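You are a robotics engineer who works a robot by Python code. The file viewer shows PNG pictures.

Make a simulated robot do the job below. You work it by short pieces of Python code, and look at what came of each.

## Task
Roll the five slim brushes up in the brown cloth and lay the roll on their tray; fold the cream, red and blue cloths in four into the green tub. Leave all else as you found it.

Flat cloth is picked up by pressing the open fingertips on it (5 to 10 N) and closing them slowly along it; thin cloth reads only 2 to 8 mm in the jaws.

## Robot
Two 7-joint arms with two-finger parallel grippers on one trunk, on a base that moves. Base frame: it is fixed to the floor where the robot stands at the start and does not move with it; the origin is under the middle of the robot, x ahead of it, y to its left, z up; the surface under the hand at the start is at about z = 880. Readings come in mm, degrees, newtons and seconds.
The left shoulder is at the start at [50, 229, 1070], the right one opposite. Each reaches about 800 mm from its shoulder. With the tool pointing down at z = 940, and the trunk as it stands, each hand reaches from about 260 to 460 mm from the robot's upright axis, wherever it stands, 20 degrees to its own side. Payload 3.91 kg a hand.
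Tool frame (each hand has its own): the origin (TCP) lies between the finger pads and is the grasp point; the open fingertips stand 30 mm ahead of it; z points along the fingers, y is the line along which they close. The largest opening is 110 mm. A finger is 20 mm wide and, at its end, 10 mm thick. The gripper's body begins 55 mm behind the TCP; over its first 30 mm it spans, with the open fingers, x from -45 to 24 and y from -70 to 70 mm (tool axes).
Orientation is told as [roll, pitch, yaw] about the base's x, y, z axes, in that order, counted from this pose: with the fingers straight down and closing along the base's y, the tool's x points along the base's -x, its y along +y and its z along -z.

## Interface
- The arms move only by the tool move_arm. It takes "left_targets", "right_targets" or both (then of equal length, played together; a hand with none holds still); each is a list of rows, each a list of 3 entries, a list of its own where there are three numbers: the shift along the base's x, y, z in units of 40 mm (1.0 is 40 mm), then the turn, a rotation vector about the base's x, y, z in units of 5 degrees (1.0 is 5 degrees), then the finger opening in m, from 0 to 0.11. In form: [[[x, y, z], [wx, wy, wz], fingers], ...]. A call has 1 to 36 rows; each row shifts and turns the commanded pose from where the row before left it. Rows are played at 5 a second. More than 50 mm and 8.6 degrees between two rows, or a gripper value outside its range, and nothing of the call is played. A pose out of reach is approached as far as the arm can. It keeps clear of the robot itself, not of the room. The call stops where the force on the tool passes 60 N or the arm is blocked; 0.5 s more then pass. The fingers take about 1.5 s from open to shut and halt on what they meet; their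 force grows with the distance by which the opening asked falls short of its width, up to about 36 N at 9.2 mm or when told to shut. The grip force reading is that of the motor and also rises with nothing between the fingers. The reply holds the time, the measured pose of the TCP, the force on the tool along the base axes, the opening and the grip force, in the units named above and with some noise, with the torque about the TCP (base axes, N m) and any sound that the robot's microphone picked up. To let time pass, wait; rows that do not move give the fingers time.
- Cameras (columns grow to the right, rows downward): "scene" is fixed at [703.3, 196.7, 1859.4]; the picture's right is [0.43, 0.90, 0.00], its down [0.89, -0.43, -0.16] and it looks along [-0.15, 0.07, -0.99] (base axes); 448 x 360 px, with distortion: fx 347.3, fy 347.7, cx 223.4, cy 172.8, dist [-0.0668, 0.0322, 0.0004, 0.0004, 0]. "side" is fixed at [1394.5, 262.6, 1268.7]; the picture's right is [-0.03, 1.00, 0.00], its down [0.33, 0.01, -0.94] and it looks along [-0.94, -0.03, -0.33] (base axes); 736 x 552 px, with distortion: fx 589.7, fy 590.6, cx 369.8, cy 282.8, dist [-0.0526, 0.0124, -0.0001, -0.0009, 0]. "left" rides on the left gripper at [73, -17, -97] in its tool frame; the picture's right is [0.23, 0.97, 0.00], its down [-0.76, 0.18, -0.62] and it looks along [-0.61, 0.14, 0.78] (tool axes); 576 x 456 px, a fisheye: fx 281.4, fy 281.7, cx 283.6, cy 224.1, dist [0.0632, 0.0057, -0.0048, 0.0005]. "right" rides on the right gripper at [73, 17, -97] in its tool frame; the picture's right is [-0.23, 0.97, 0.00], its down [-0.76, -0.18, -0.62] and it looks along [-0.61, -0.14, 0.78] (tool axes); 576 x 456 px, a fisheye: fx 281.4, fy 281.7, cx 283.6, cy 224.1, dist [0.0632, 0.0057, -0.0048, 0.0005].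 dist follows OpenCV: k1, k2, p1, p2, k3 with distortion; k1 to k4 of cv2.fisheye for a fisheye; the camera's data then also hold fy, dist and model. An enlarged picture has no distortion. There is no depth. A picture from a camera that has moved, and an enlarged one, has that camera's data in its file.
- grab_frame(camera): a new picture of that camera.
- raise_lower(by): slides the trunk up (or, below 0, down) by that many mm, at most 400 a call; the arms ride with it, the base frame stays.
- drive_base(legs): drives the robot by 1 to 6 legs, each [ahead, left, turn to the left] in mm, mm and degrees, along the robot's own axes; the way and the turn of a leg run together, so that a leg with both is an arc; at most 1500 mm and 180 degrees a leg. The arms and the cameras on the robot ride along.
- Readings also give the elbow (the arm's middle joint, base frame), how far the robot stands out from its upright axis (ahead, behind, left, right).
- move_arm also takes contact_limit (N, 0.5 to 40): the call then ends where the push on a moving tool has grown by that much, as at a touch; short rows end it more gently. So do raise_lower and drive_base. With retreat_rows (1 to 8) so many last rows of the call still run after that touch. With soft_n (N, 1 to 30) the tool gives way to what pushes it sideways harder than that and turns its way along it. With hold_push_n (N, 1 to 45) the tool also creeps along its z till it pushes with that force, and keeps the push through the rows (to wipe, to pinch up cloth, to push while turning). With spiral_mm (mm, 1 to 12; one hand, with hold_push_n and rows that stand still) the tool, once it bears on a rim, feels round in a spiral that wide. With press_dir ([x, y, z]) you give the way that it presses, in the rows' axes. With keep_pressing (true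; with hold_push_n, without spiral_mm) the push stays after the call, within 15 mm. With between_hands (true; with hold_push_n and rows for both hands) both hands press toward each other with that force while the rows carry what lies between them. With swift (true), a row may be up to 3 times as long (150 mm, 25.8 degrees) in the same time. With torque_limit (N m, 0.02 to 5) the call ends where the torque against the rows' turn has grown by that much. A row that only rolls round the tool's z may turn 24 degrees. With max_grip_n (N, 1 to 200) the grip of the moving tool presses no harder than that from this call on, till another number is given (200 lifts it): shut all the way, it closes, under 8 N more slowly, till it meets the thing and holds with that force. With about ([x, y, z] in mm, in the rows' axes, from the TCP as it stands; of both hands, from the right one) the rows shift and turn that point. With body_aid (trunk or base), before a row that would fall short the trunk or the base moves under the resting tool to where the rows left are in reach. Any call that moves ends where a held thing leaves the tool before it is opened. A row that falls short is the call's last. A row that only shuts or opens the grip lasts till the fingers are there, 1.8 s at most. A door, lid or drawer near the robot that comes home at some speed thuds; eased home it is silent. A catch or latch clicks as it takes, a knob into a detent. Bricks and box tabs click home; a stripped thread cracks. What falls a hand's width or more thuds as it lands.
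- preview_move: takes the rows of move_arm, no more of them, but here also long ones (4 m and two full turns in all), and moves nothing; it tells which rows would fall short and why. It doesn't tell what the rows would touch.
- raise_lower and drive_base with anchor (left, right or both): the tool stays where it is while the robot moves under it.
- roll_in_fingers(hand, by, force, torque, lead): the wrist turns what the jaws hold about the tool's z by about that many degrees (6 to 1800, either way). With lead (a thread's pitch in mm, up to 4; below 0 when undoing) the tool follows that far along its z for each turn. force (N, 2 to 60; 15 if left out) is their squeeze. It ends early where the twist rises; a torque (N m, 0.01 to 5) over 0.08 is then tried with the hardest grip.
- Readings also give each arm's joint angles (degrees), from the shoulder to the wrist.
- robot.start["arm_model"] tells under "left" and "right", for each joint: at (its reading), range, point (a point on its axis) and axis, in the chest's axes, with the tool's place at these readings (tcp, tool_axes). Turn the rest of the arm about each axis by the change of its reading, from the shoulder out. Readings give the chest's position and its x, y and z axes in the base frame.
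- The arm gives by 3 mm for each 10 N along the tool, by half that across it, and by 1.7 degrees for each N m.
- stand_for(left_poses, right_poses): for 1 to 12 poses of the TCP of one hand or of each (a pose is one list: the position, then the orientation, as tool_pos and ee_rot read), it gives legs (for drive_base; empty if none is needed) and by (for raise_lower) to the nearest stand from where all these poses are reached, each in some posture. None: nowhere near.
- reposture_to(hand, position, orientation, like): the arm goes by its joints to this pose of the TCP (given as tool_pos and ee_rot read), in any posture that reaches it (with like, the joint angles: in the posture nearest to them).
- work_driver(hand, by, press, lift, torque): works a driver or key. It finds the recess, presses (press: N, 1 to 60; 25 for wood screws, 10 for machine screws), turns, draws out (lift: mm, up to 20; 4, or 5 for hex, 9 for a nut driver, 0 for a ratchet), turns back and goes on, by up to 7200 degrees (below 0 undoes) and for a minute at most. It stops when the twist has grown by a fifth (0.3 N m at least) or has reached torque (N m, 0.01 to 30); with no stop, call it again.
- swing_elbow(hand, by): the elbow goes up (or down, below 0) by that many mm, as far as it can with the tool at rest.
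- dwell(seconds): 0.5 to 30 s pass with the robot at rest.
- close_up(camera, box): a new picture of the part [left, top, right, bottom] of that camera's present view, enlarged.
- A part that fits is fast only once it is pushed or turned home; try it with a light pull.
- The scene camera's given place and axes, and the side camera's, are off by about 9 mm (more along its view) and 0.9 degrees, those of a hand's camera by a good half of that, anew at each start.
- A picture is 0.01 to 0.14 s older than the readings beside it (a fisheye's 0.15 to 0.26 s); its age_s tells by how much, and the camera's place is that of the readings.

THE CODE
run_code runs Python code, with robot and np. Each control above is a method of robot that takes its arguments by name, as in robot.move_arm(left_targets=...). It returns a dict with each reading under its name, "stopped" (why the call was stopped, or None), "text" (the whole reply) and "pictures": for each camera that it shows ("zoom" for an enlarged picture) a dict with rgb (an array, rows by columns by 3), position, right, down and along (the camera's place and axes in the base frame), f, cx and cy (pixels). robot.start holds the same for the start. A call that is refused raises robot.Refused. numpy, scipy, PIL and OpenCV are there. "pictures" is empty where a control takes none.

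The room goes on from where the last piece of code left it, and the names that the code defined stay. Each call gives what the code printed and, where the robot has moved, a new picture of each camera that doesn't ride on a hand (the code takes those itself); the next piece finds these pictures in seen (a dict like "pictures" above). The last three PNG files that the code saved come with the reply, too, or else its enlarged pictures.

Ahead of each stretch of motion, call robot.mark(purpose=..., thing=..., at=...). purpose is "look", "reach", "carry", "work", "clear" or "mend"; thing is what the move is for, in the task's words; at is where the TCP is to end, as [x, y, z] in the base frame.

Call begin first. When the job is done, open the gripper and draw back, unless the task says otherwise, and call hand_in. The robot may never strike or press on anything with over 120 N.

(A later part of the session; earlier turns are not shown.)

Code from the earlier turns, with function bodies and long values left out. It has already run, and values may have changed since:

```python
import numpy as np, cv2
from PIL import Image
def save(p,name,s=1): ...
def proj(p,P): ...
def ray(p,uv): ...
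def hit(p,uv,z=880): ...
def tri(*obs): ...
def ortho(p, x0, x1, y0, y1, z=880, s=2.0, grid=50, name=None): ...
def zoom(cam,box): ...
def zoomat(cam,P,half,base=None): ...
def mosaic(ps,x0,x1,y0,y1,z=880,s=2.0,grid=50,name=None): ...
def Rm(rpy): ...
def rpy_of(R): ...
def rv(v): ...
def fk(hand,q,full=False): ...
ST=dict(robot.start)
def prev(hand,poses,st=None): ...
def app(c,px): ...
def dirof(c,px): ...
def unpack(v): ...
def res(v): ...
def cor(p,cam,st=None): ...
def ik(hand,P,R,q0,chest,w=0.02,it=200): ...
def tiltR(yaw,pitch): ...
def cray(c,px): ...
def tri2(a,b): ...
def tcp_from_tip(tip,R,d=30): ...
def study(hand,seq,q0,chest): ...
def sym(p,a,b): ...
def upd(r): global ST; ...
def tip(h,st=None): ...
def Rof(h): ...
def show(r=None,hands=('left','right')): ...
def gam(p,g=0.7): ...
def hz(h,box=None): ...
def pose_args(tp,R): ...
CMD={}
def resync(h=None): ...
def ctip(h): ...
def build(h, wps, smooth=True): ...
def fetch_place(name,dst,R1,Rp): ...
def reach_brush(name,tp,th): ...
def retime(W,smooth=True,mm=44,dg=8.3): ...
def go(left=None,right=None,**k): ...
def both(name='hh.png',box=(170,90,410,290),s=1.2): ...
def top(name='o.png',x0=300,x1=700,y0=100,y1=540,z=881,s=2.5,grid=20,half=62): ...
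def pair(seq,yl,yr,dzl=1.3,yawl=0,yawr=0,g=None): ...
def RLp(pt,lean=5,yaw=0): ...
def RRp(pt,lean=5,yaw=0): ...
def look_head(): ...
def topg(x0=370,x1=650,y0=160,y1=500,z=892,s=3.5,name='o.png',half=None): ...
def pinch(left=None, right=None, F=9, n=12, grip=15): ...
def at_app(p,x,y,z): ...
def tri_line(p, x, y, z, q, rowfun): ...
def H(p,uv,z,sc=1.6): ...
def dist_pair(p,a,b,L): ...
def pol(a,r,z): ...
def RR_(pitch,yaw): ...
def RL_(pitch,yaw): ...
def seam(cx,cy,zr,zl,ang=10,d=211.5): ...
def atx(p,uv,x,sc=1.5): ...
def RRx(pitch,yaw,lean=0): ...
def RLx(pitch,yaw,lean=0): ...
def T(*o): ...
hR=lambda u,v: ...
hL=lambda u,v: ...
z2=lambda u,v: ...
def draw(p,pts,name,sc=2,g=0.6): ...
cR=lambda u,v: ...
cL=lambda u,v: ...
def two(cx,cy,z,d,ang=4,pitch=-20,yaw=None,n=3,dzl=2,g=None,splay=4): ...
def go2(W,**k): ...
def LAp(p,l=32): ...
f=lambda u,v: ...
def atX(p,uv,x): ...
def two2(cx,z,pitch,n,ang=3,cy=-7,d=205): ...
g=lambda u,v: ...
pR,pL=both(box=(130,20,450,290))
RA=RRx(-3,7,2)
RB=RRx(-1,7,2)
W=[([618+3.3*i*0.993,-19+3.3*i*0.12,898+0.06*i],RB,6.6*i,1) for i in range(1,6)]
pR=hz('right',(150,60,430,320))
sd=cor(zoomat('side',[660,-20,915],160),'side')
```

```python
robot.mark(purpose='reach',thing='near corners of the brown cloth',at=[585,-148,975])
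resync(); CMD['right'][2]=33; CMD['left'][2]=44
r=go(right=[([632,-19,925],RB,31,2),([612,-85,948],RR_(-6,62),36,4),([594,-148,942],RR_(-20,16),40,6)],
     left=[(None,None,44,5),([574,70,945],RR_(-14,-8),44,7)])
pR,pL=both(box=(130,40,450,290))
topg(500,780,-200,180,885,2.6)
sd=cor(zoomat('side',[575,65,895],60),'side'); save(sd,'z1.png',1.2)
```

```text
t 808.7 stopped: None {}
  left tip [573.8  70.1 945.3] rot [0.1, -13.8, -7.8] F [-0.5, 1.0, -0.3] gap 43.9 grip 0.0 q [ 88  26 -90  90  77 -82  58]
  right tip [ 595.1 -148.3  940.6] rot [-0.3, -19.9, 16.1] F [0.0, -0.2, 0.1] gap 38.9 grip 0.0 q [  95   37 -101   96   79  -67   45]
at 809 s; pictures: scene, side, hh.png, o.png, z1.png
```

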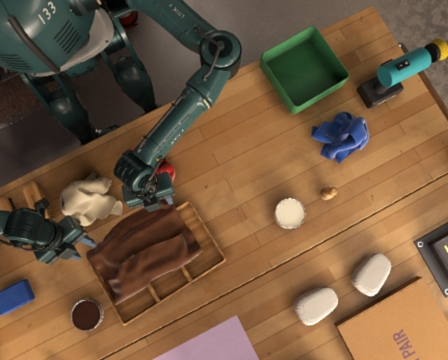

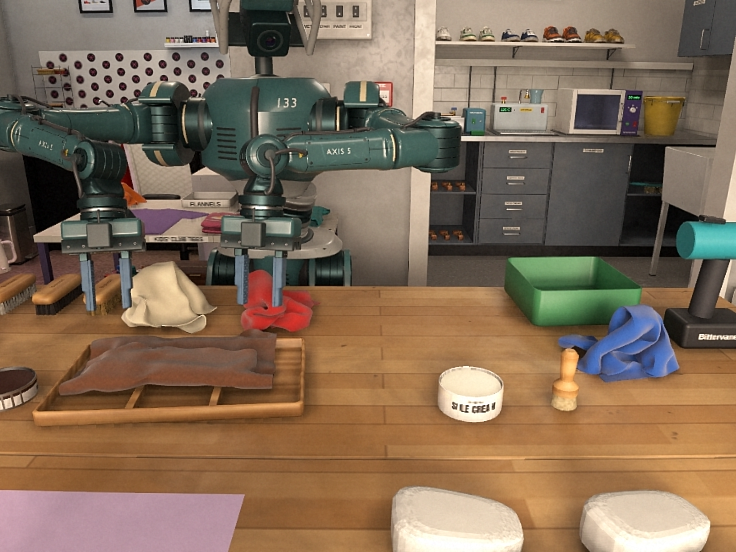

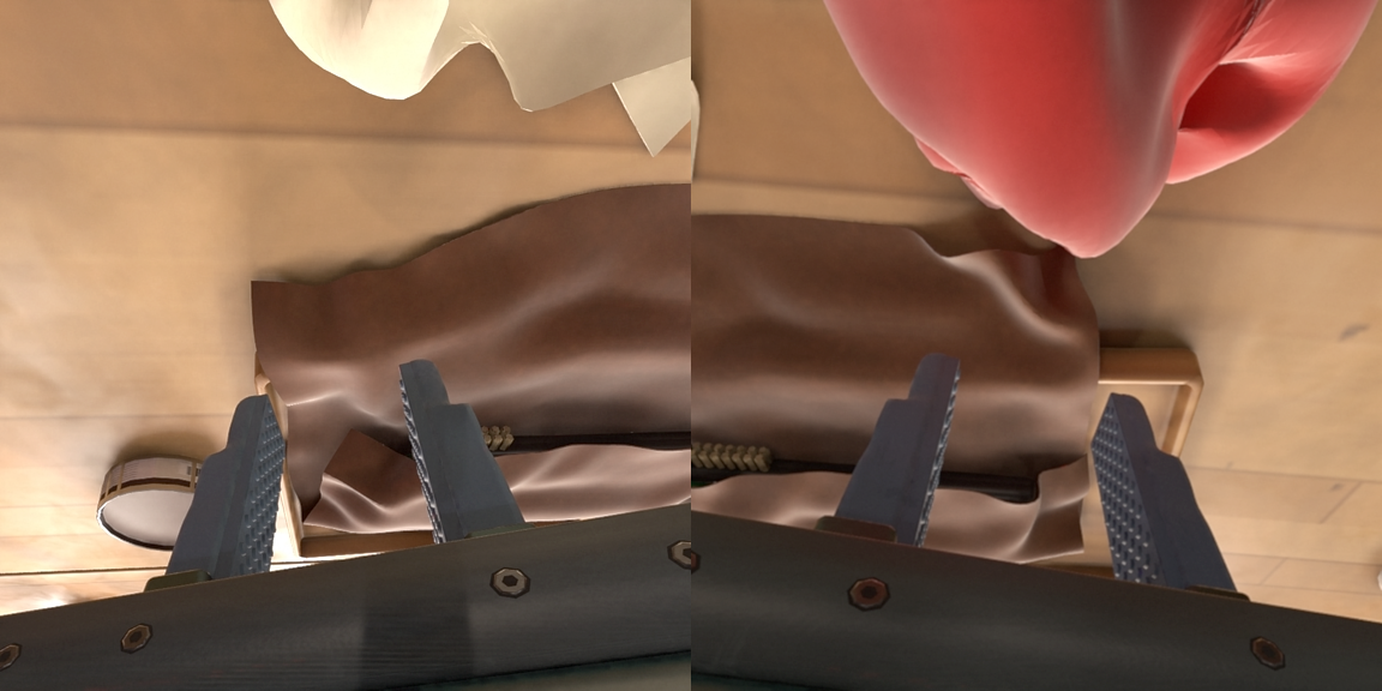

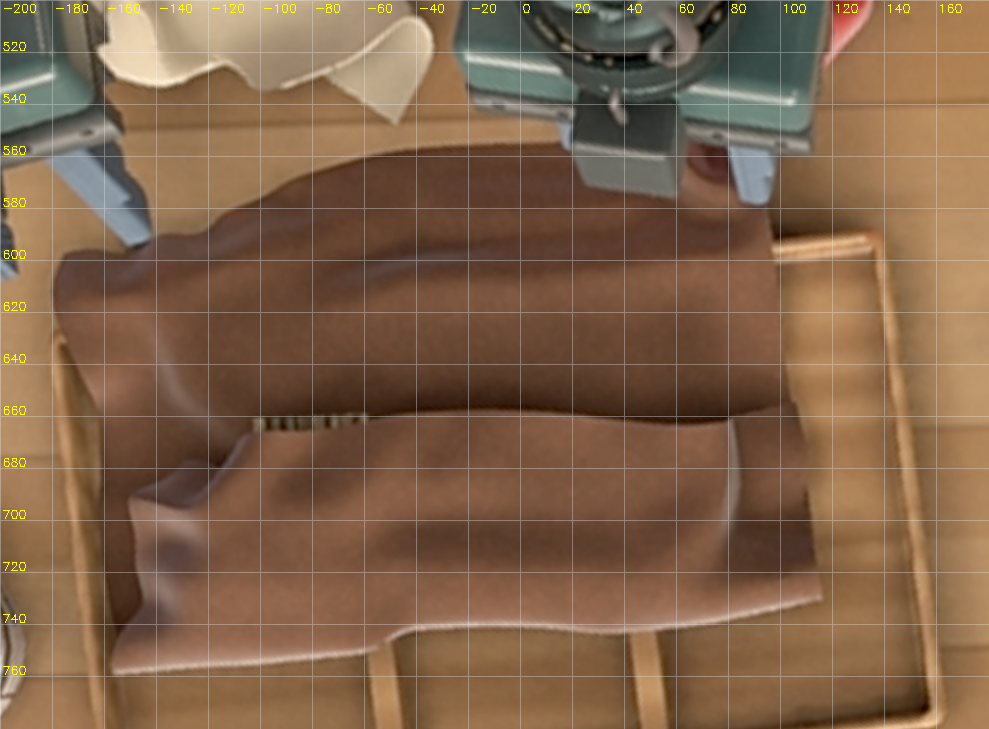

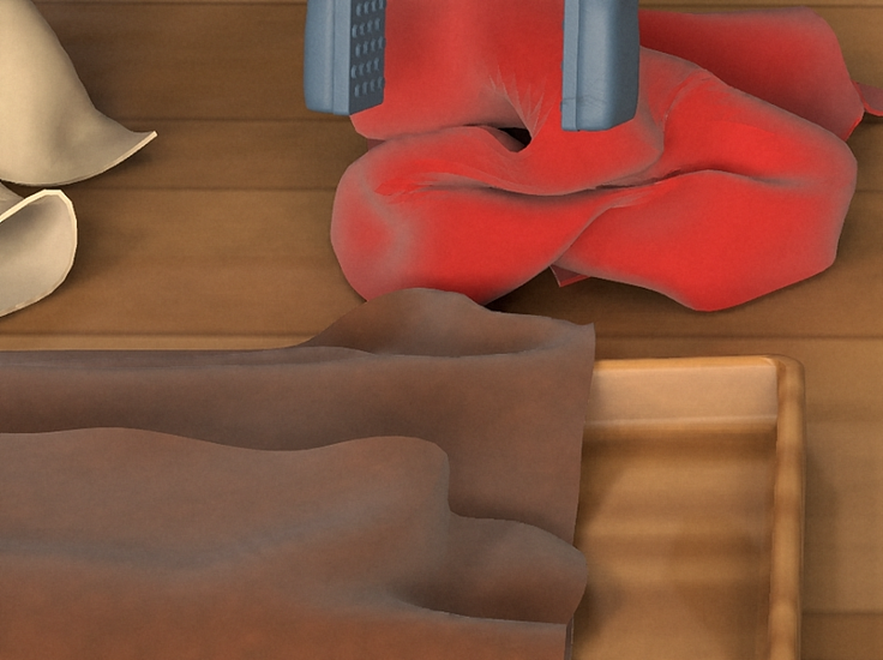

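```python
RA=RR_(-14,10); LA=RR_(-6,-2)
resync(); CMD['right'][2]=40; CMD['left'][2]=44
r=go(right=[([608,-148,908],RA,40,3),([608,-148,885],RA,40,3)],left=[([573,59,915],LA,44,3),([572,59,885.5],LA,44,3)])
r=go(right=[(None,None,40,3)],left=[(None,None,44,3)],hold_push_n=7,press_dir=[0,0,-1],check=False)
CMD['right'][2]=40; CMD['left'][2]=44
r=go(right=[(ctip('right')+[0,2,0],None,0,5),(None,None,0,1)],left=[(ctip('left')+[0,2,0],None,0,5),(None,None,0,1)],hold_push_n=7,press_dir=[0,0,-1],check=False,smooth=False)
sd=cor(zoomat('side',[620,-40,910],160),'side'); save(sd,'z1.png',1.5)
```

```text
t 810.3 stopped: None {}
  left tip [572.2  59.1 884.9] rot [0.0, -6.2, -2.3] F [-0.5, 1.1, 0.3] gap 43.9 grip 0.0 q [ 84  20 -92  80  79 -81  59]
  right tip [ 607.7 -147.6  884.5] rot [0.0, -14.3, 10.1] F [0.3, -0.1, 0.0] gap 38.9 grip 0.0 q [  90   31 -104   85   81  -66   47]
t 811.3 stopped: None {}
  left tip [572.2  59.  884. ] rot [-0.1, -6.5, -2.2] F [-1.2, 1.8, 9.0] gap 43.7 grip 0.0 q [ 83  20 -92  80  79 -81  59]
  right tip [ 607.7 -147.3  881.9] rot [0.1, -14.7, 10.1] F [0.4, -1.8, 7.4] gap 38.9 grip 0.1 q [  90   31 -104   85   80  -66   47]
t 818.5 stopped: None {}
  left tip [572.2  58.3 884.1] rot [-0.6, -6.4, -2.4] F [-0.1, -2.1, 7.4] gap 6.0 grip 5.0 q [ 83  20 -92  80  79 -80  58]
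  right tip [ 606.6 -141.9  882. ] rot [0.6, -14.5, 10.2] F [-0.9, 4.5, 7.1] gap 2.4 grip 14.6 q [  90   31 -103   84   81  -66   47]
at 819 s; pictures: scene, side, z1.png
```

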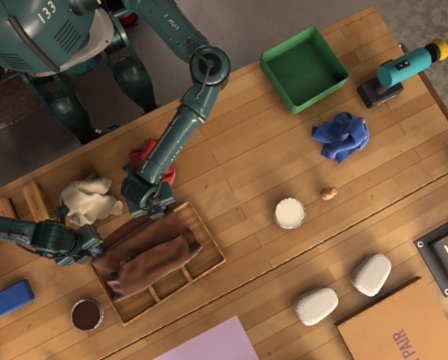

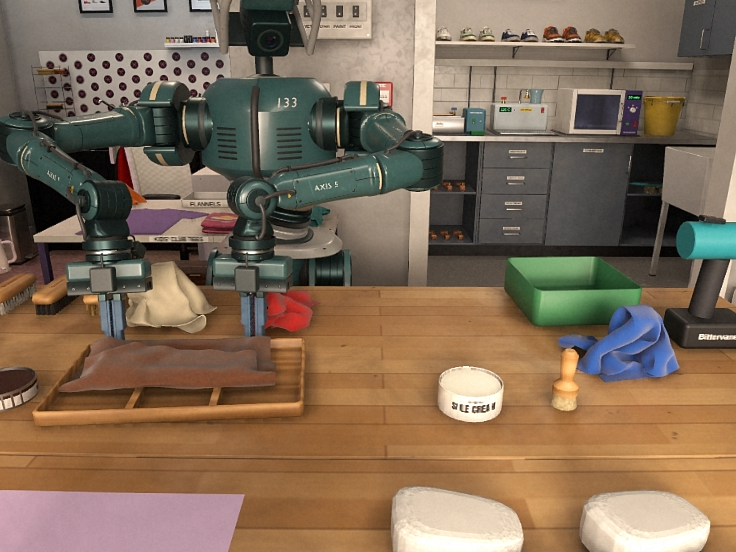

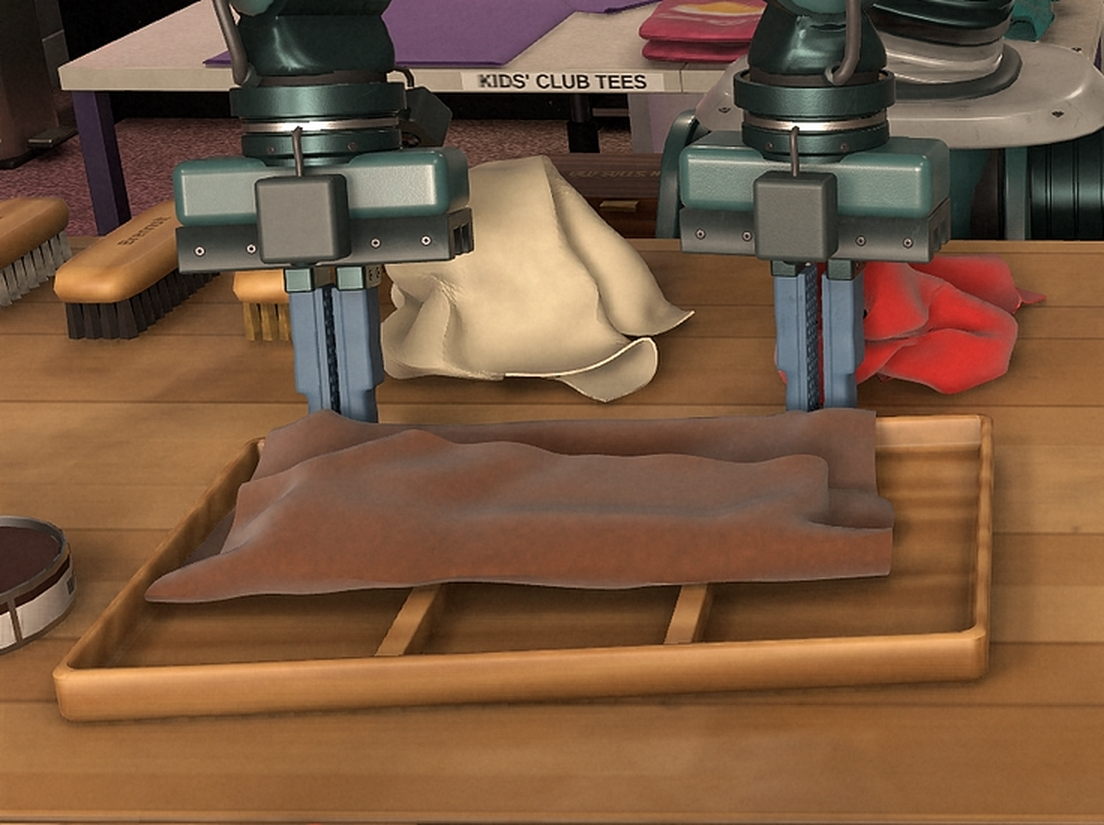

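```python
r=robot.dwell(seconds=0.6); upd(r)
print(ST['left_finger_gap'],ST['left_grasp_force'],ST['right_finger_gap'],ST['right_grasp_force'])
resync(); CMD['right'][2]=0; CMD['left'][2]=0
robot.mark(purpose='work',thing='brown cloth: wrap the near end over the roll',at=[600,-128,950])
r=go(right=[([603,-134,900],None,0,2),([600,-128,925],RR_(-10,10),0,2)],left=[([572,60,902],None,0,2),([574,66,927],RR_(-5,2),0,2)])
pR,pL=both(box=(150,90,430,300))
```

```text
6.0 5.4 2.4 15.2
t 820.4 stopped: None {}
  left tip [573.8  68.3 922.6] rot [0.3, -4.8, 2.2] F [-0.3, 0.5, -0.2] gap 1.5 grip 36.3 q [ 86  20 -90  80  82 -86  62]
  right tip [ 601.3 -131.6  920.5] rot [-0.6, -9.7, 9.9] F [-0.1, 0.6, -0.4] gap 2.0 grip 14.6 q [  93   28 -101   82   87  -75   45]
at 820 s; pictures: scene, side, hh.png
```

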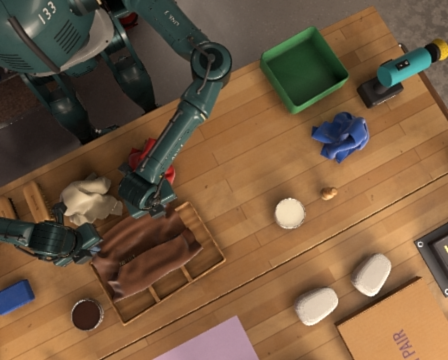

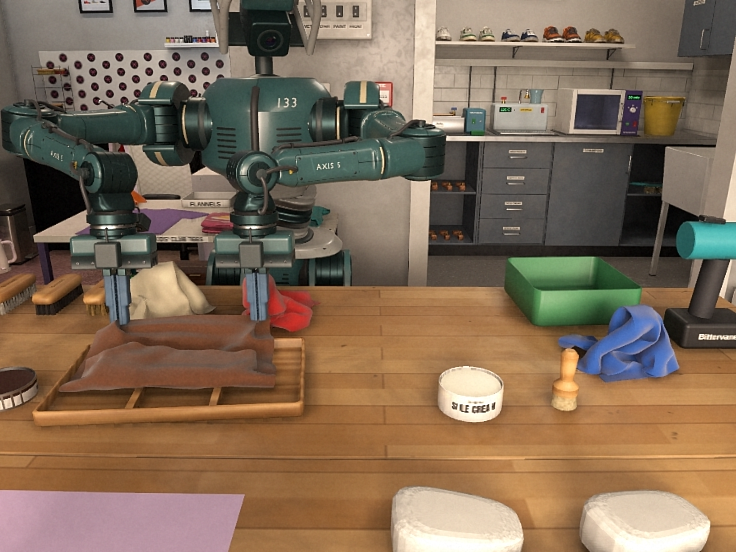

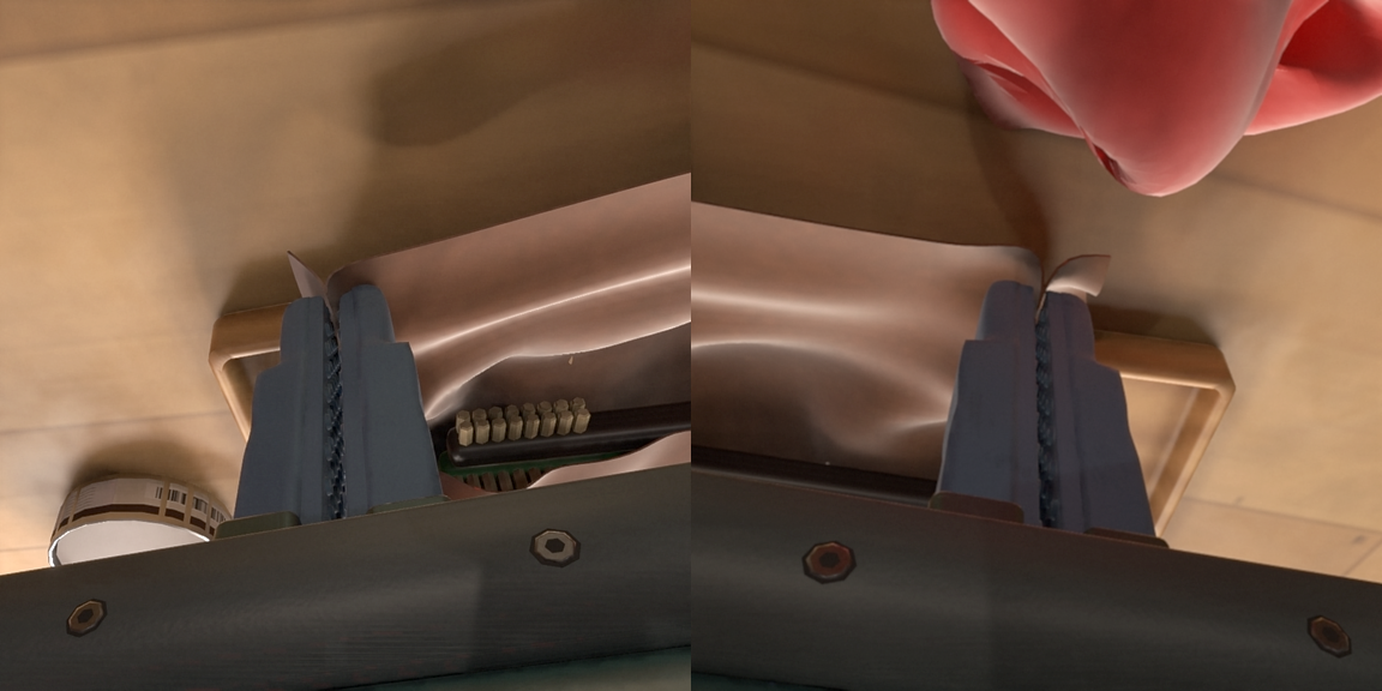

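```python
resync(); CMD['right'][2]=0; CMD['left'][2]=0
r=go(right=[([618,-122,965],RR_(-6,8),0,3),([672,-114,1002],RR_(-8,6),0,4),([705,-112,1000],RR_(-11,6),0,3)],
     left=[([596,78,968],RR_(-2,3),0,3),([656,87,1006],RR_(-4,2),0,4),([690,90,1003],RR_(-8,1),0,3)])
sd=cor(zoomat('side',[700,-20,935],150),'side'); save(sd,'z1.png',1.5)
topg(560,820,-200,180,915,2.6)
```

```text
t 823.0 stopped: None {}
  left tip [ 690.3   90.5 1002.5] rot [0.3, -7.8, 1.2] F [-0.5, 0.2, -0.3] gap 1.5 grip 35.6 q [ 93   5 -85  38  83 -90  33]
  right tip [ 704.7 -112.   999.6] rot [0.1, -11.0, 6.1] F [-0.3, 0.5, -0.7] gap 2.0 grip 13.8 q [ 96   8 -95  39  92 -82  26]
at 824 s; pictures: scene, side, z1.png, o.png
```

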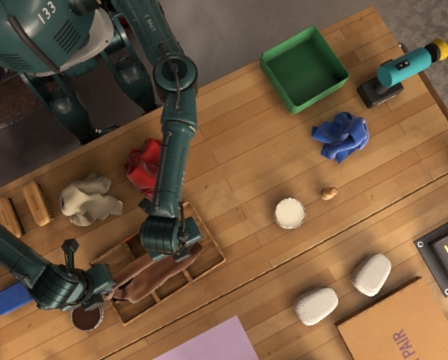

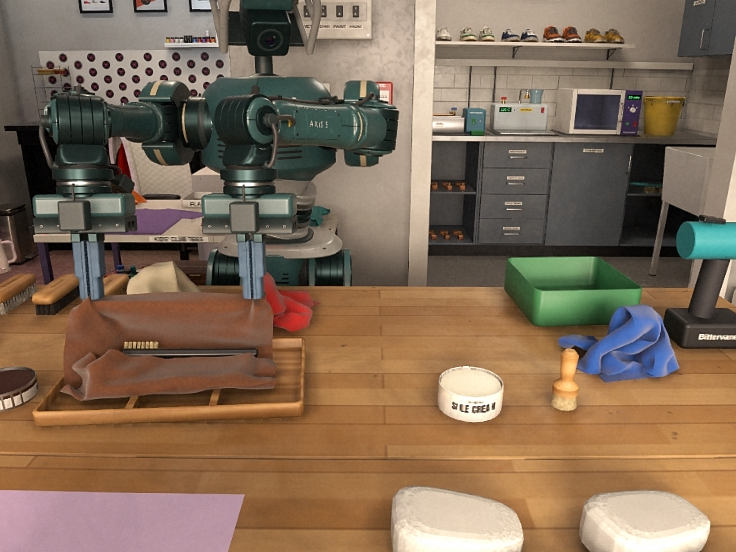

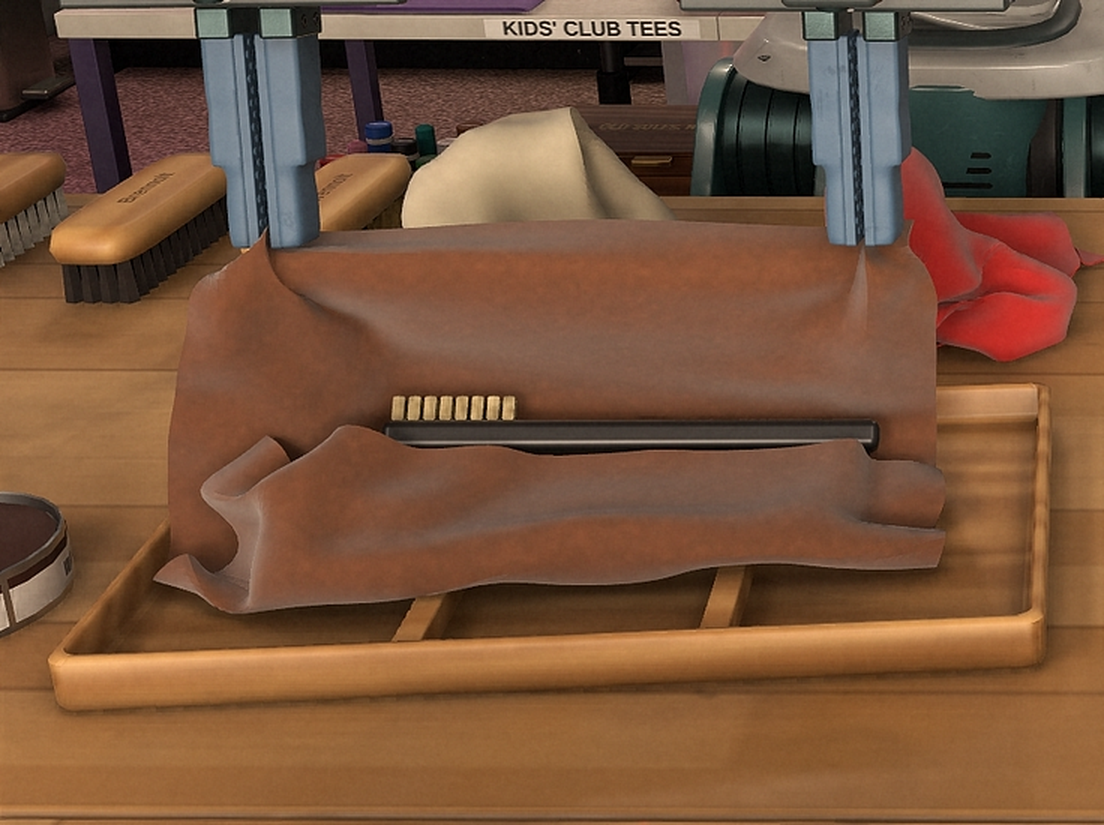

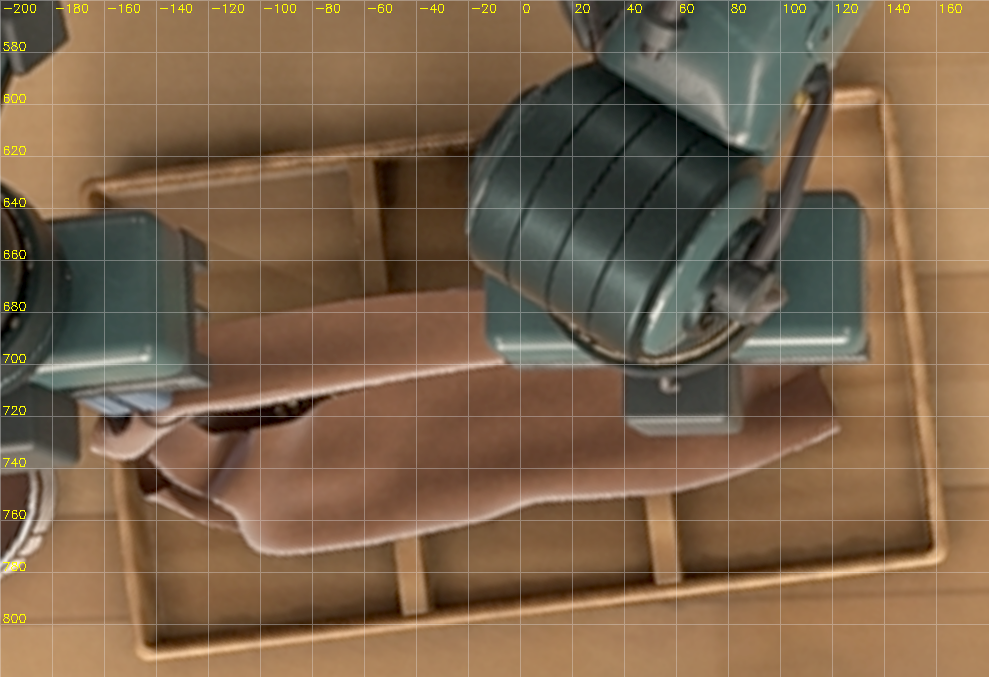

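```python
r=go(right=[([708,-112,975],RR_(-11,6),0,3),([732,-110,958],RR_(-17,6),0,3)],
     left=[([690,90,977],RR_(-8,2),0,3),([713,92,960],RR_(-14,2),0,3)])
sd=cor(zoomat('side',[720,-20,925],150),'side'); save(sd,'z1.png',1.5)
topg(560,820,-200,180,915,2.6)
pR,pL=both(box=(130,40,450,290))
```

```text
t 825.5 stopped: None {}
  left tip [713.4  92.2 959.9] rot [0.1, -13.9, 1.9] F [-0.2, 0.0, -0.1] gap 1.5 grip 36.4 q [ 89   6 -88  39  80 -79  36]
  right tip [ 731.2 -110.   957.4] rot [-0.1, -16.8, 6.1] F [-0.5, 0.5, -0.3] gap 2.0 grip 14.6 q [ 91   6 -96  37  88 -72  25]
at 826 s; pictures: scene, side, z1.png, o.png, hh.png
```

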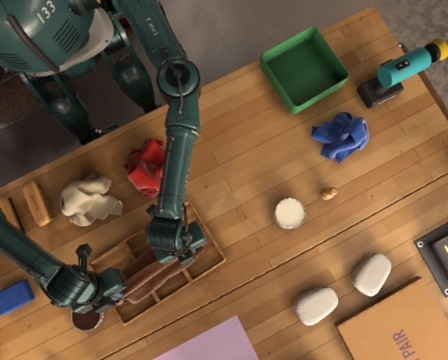

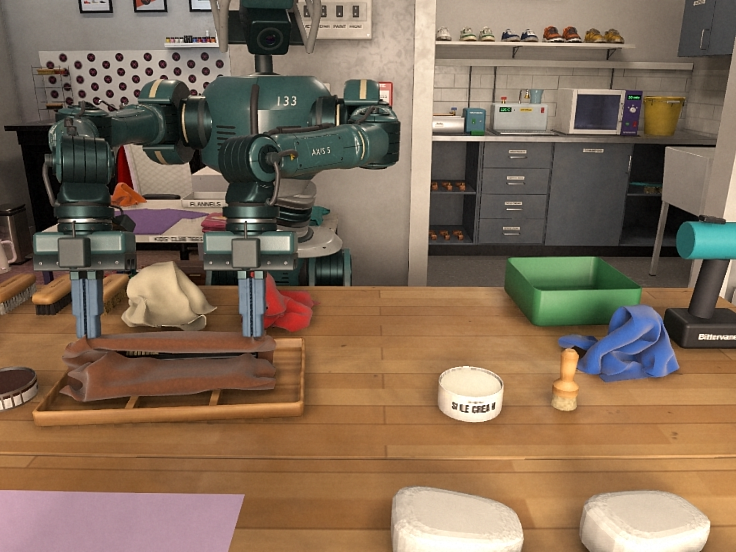

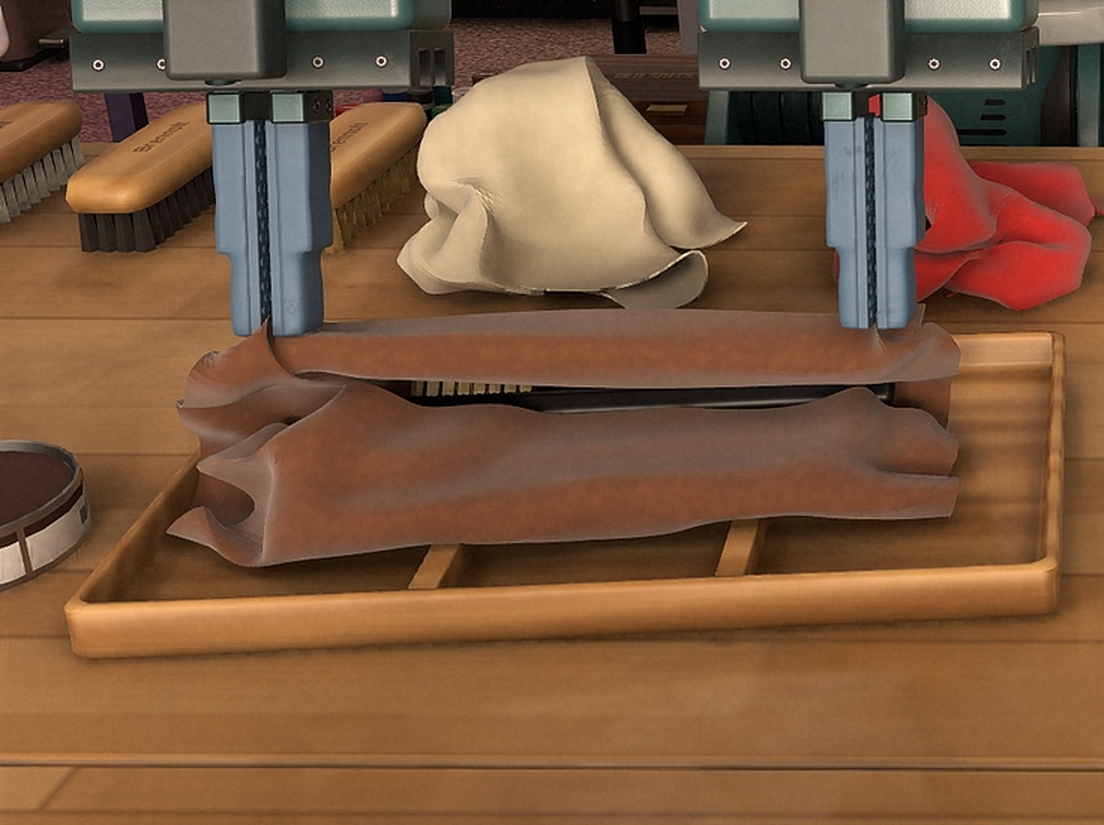

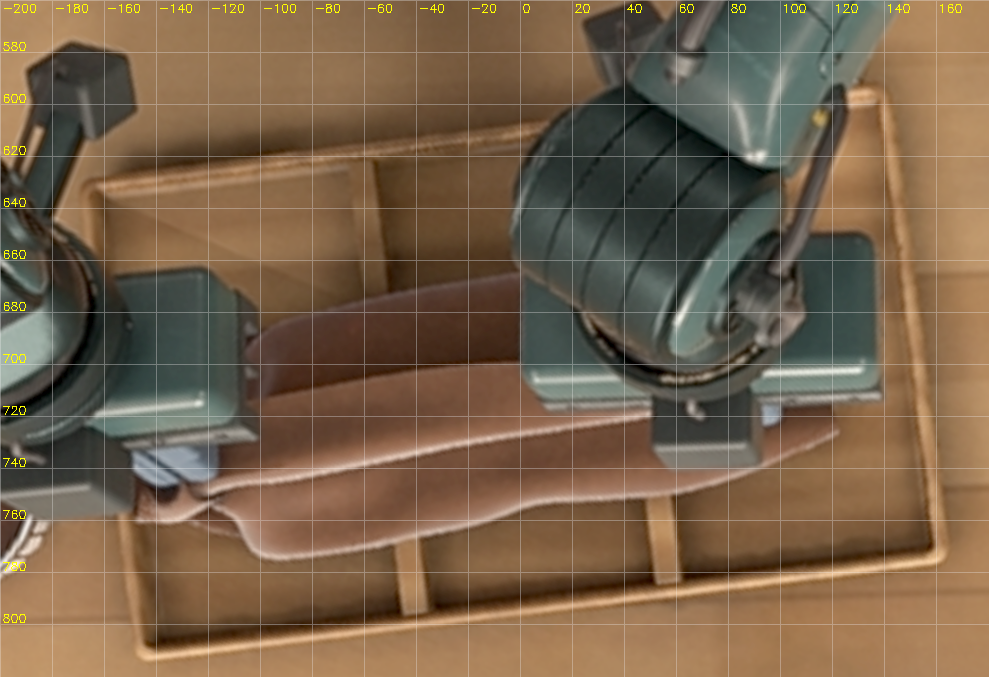

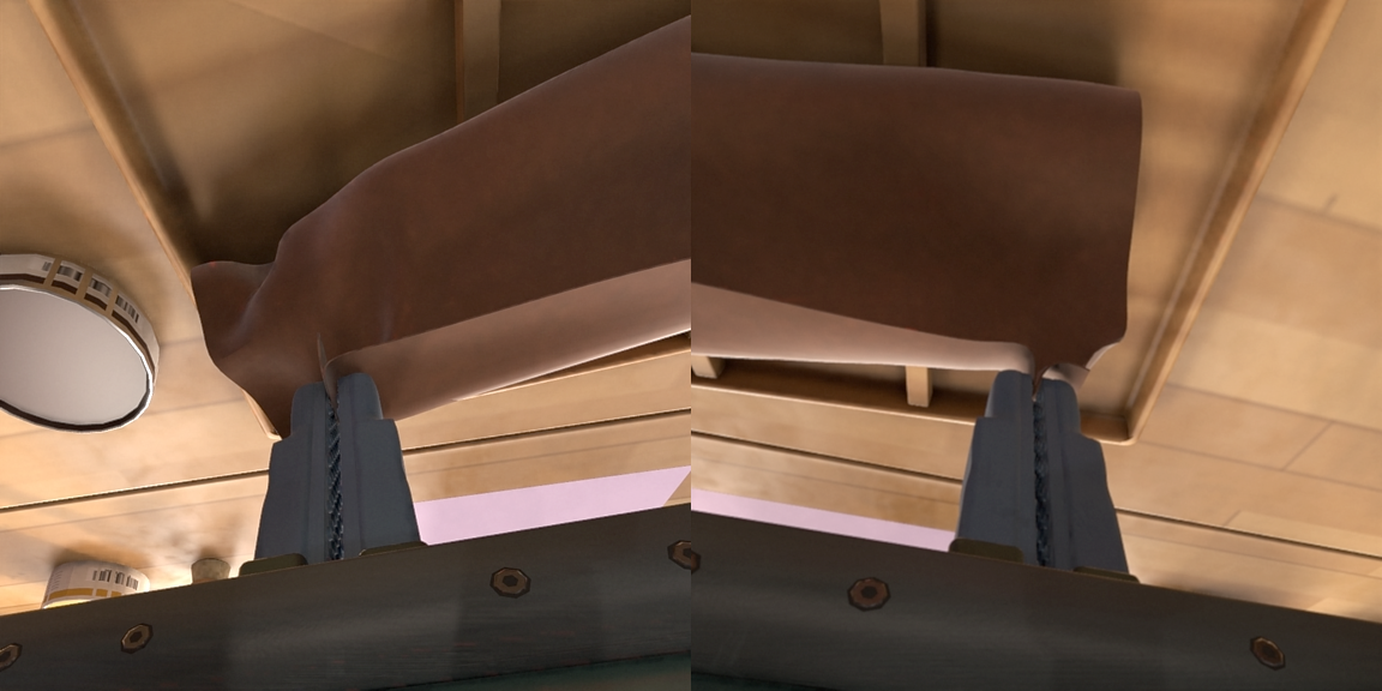

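```python
r=go(right=[([744,-108,953],RR_(-20,6),0,2),([744,-108,953],RR_(-20,6),30,1)],
     left=[([724,94,955],RR_(-16,3),0,2),([724,94,955],RR_(-16,3),30,1)])
r=go(right=[([730,-104,972],RR_(-20,7),44,2),([706,-92,968],RR_(-20,7),50,2)],
     left=[([708,88,973],RR_(-18,5),44,2),([682,76,968],RR_(-18,5),50,2)])
sd=cor(zoomat('side',[720,-20,925],150),'side'); save(sd,'z1.png',1.5)
topg(560,820,-200,180,925,2.6)
pR,pL=both(box=(130,40,450,290))
```

```text
t 826.6 stopped: None {}
  left tip [724.1  94.2 955.1] rot [0.1, -16.0, 3.3] F [-0.8, 1.1, -0.1] gap 29.6 grip 0.1 q [ 89   5 -88  37  79 -77  36]
  right tip [ 743.3 -108.7  952.6] rot [0.0, -20.0, 6.1] F [0.0, -0.3, 0.0] gap 30.1 grip 0.0 q [ 90   6 -96  36  86 -69  26]
t 827.9 stopped: None {}
  left tip [682.5  76.5 967.9] rot [0.3, -17.9, 5.0] F [-0.7, 1.4, -0.5] gap 50.0 grip 0.1 q [ 92  13 -92  60  78 -79  53]
  right tip [705.8 -92.7 967.8] rot [0.1, -20.1, 6.9] F [0.5, -0.3, -0.3] gap 50.0 grip 0.1 q [ 95  13 -99  56  86 -70  37]
at 828 s; pictures: scene, side, z1.png, o.png, hh.png
```

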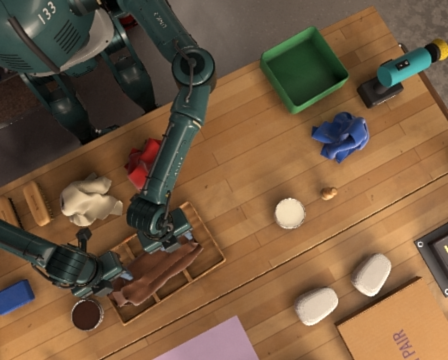

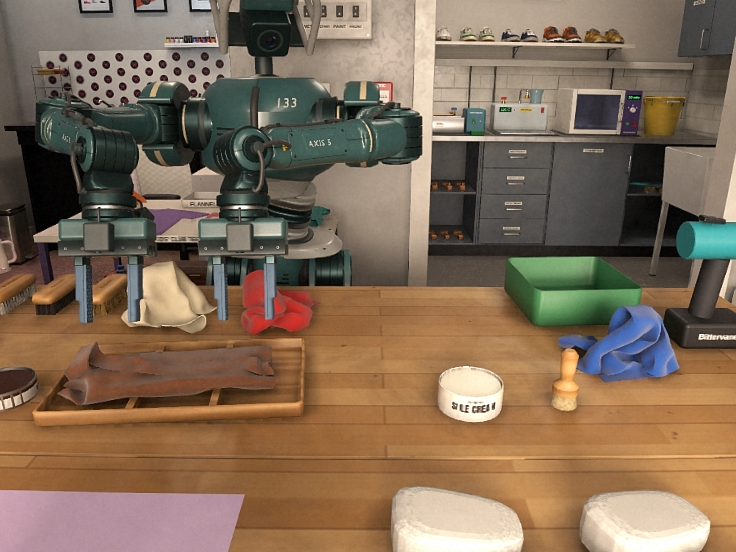

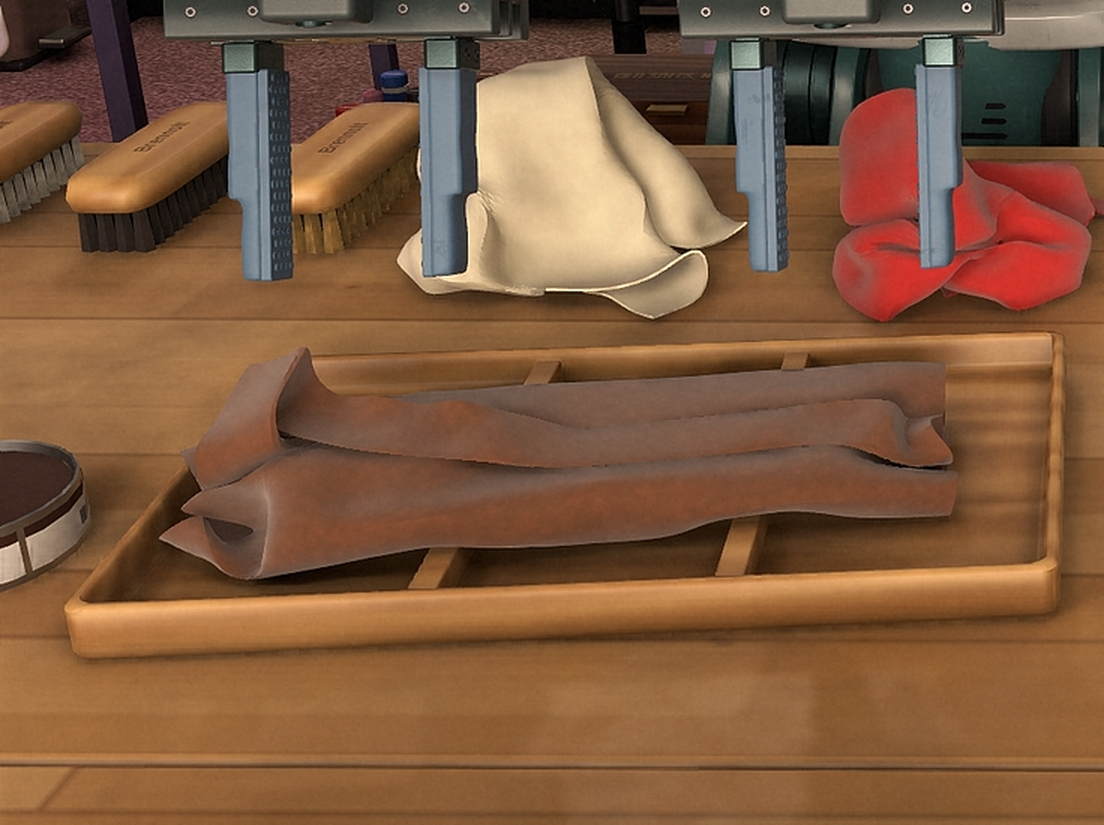

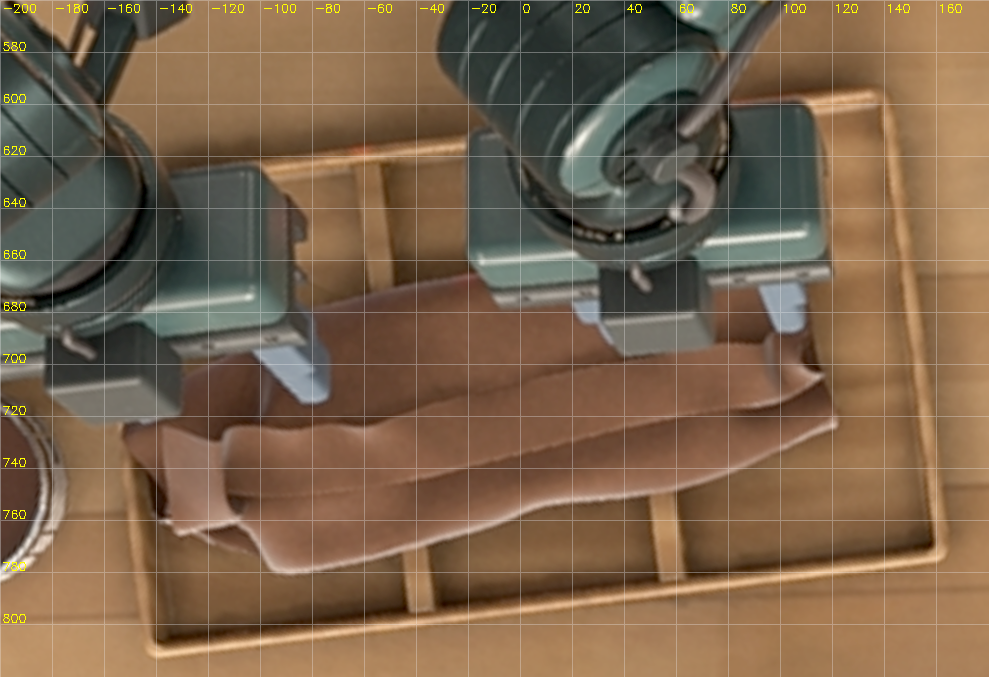

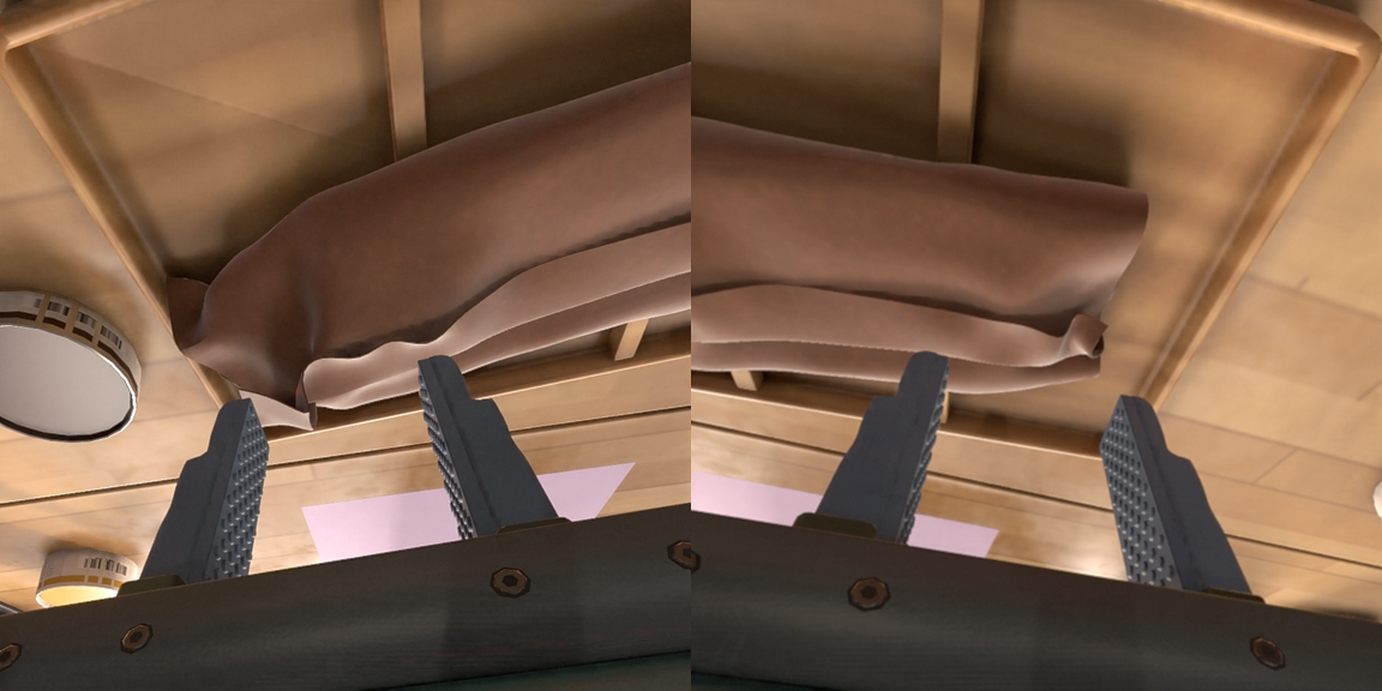

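```python
for uv,x in (((303,349),727),((335,393),725),((400,398),724),((470,398),724),((540,419),716),((590,428),711),((680,418),703),((780,407),697),((880,400),694),((930,418),693)):
    print('edge',atX(sd,f(*uv),x))
for uv,x in (((300,440),751),((430,457),748),((560,467),738),((700,461),727),((830,445),719),((930,463),712)):
    print('loop',atX(sd,f(*uv),x))
for uv,x in (((450,392),690),((600,385),678),((800,368),664)):
    print('back top',atX(sd,f(*uv),x))
```

```text
edge [ 727. -109.  950.]
edge [ 725. -101.  932.]
edge [724. -78. 930.]
edge [724. -53. 931.]
edge [716. -32. 919.]
edge [711. -16. 913.]
edge [703.  15. 913.]
edge [697.  50. 916.]
edge [694.  87. 918.]
edge [693. 105. 910.]
loop [ 751. -102.  927.]
loop [748. -58. 920.]
loop [738. -17. 911.]
loop [727.  29. 909.]
loop [719.  74. 912.]
loop [712. 109. 902.]
back top [690. -76. 916.]
back top [678. -24. 914.]
back top [664.  49. 916.]
at 828 s; pictures: none, as the robot has not moved
```

```python
robot.mark(purpose='work',thing='brown cloth: smooth the outer end down',at=[760,-66,942])
def LB(p): return rv([0,0,8])@rv([-5,0,0])@RR_(p,0)
r=go(right=[([700,-80,940],RR_(-12,12),78,3),([701,-78,915],RR_(-12,12),78,3)],
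     left=[([672,74,940],LB(-6),44,3),([672,74,913.5],LB(-6),44,3)])
print(ST['left_contact_force'],ST['right_contact_force'])
r=go(right=[([722,-75,915],RR_(-17,12),78,3),([745,-72,916],RR_(-23,12),78,3)],
     left=[([695,76,913.5],LB(-11),44,3),([718,78,914],LB(-16),44,3)],smooth=False)
sd=cor(zoomat('side',[720,-20,925],150),'side'); save(sd,'z1.png',1.5)
pR,pL=both(box=(130,60,450,310))
```

```text
t 829.5 stopped: None {}
  left tip [672.2  74.5 912.6] rot [-4.9, -5.9, 8.6] F [-0.7, 1.1, 0.1] gap 43.9 grip 0.1 q [ 85   9 -87  46  84 -80  45]
  right tip [700.6 -78.3 915.2] rot [0.2, -12.1, 11.8] F [0.1, -0.5, -0.3] gap 77.9 grip 0.0 q [ 88   5 -97  40  90 -73  24]
[-0.7, 1.1, 0.1] [0.1, -0.5, -0.3]
t 831.3 stopped: None {}
  left tip [718.1  77.8 914.2] rot [-5.1, -15.8, 9.4] F [-1.1, 1.1, 0.3] gap 43.9 grip 0.1 q [ 85   6 -88  41  78 -72  44]
  right tip [744.5 -72.3 916.2] rot [0.2, -23.1, 11.8] F [0.0, -0.5, -0.1] gap 77.9 grip 0.1 q [  88    4 -100   36   88  -61   24]
at 831 s; pictures: scene, side, z1.png, hh.png
```

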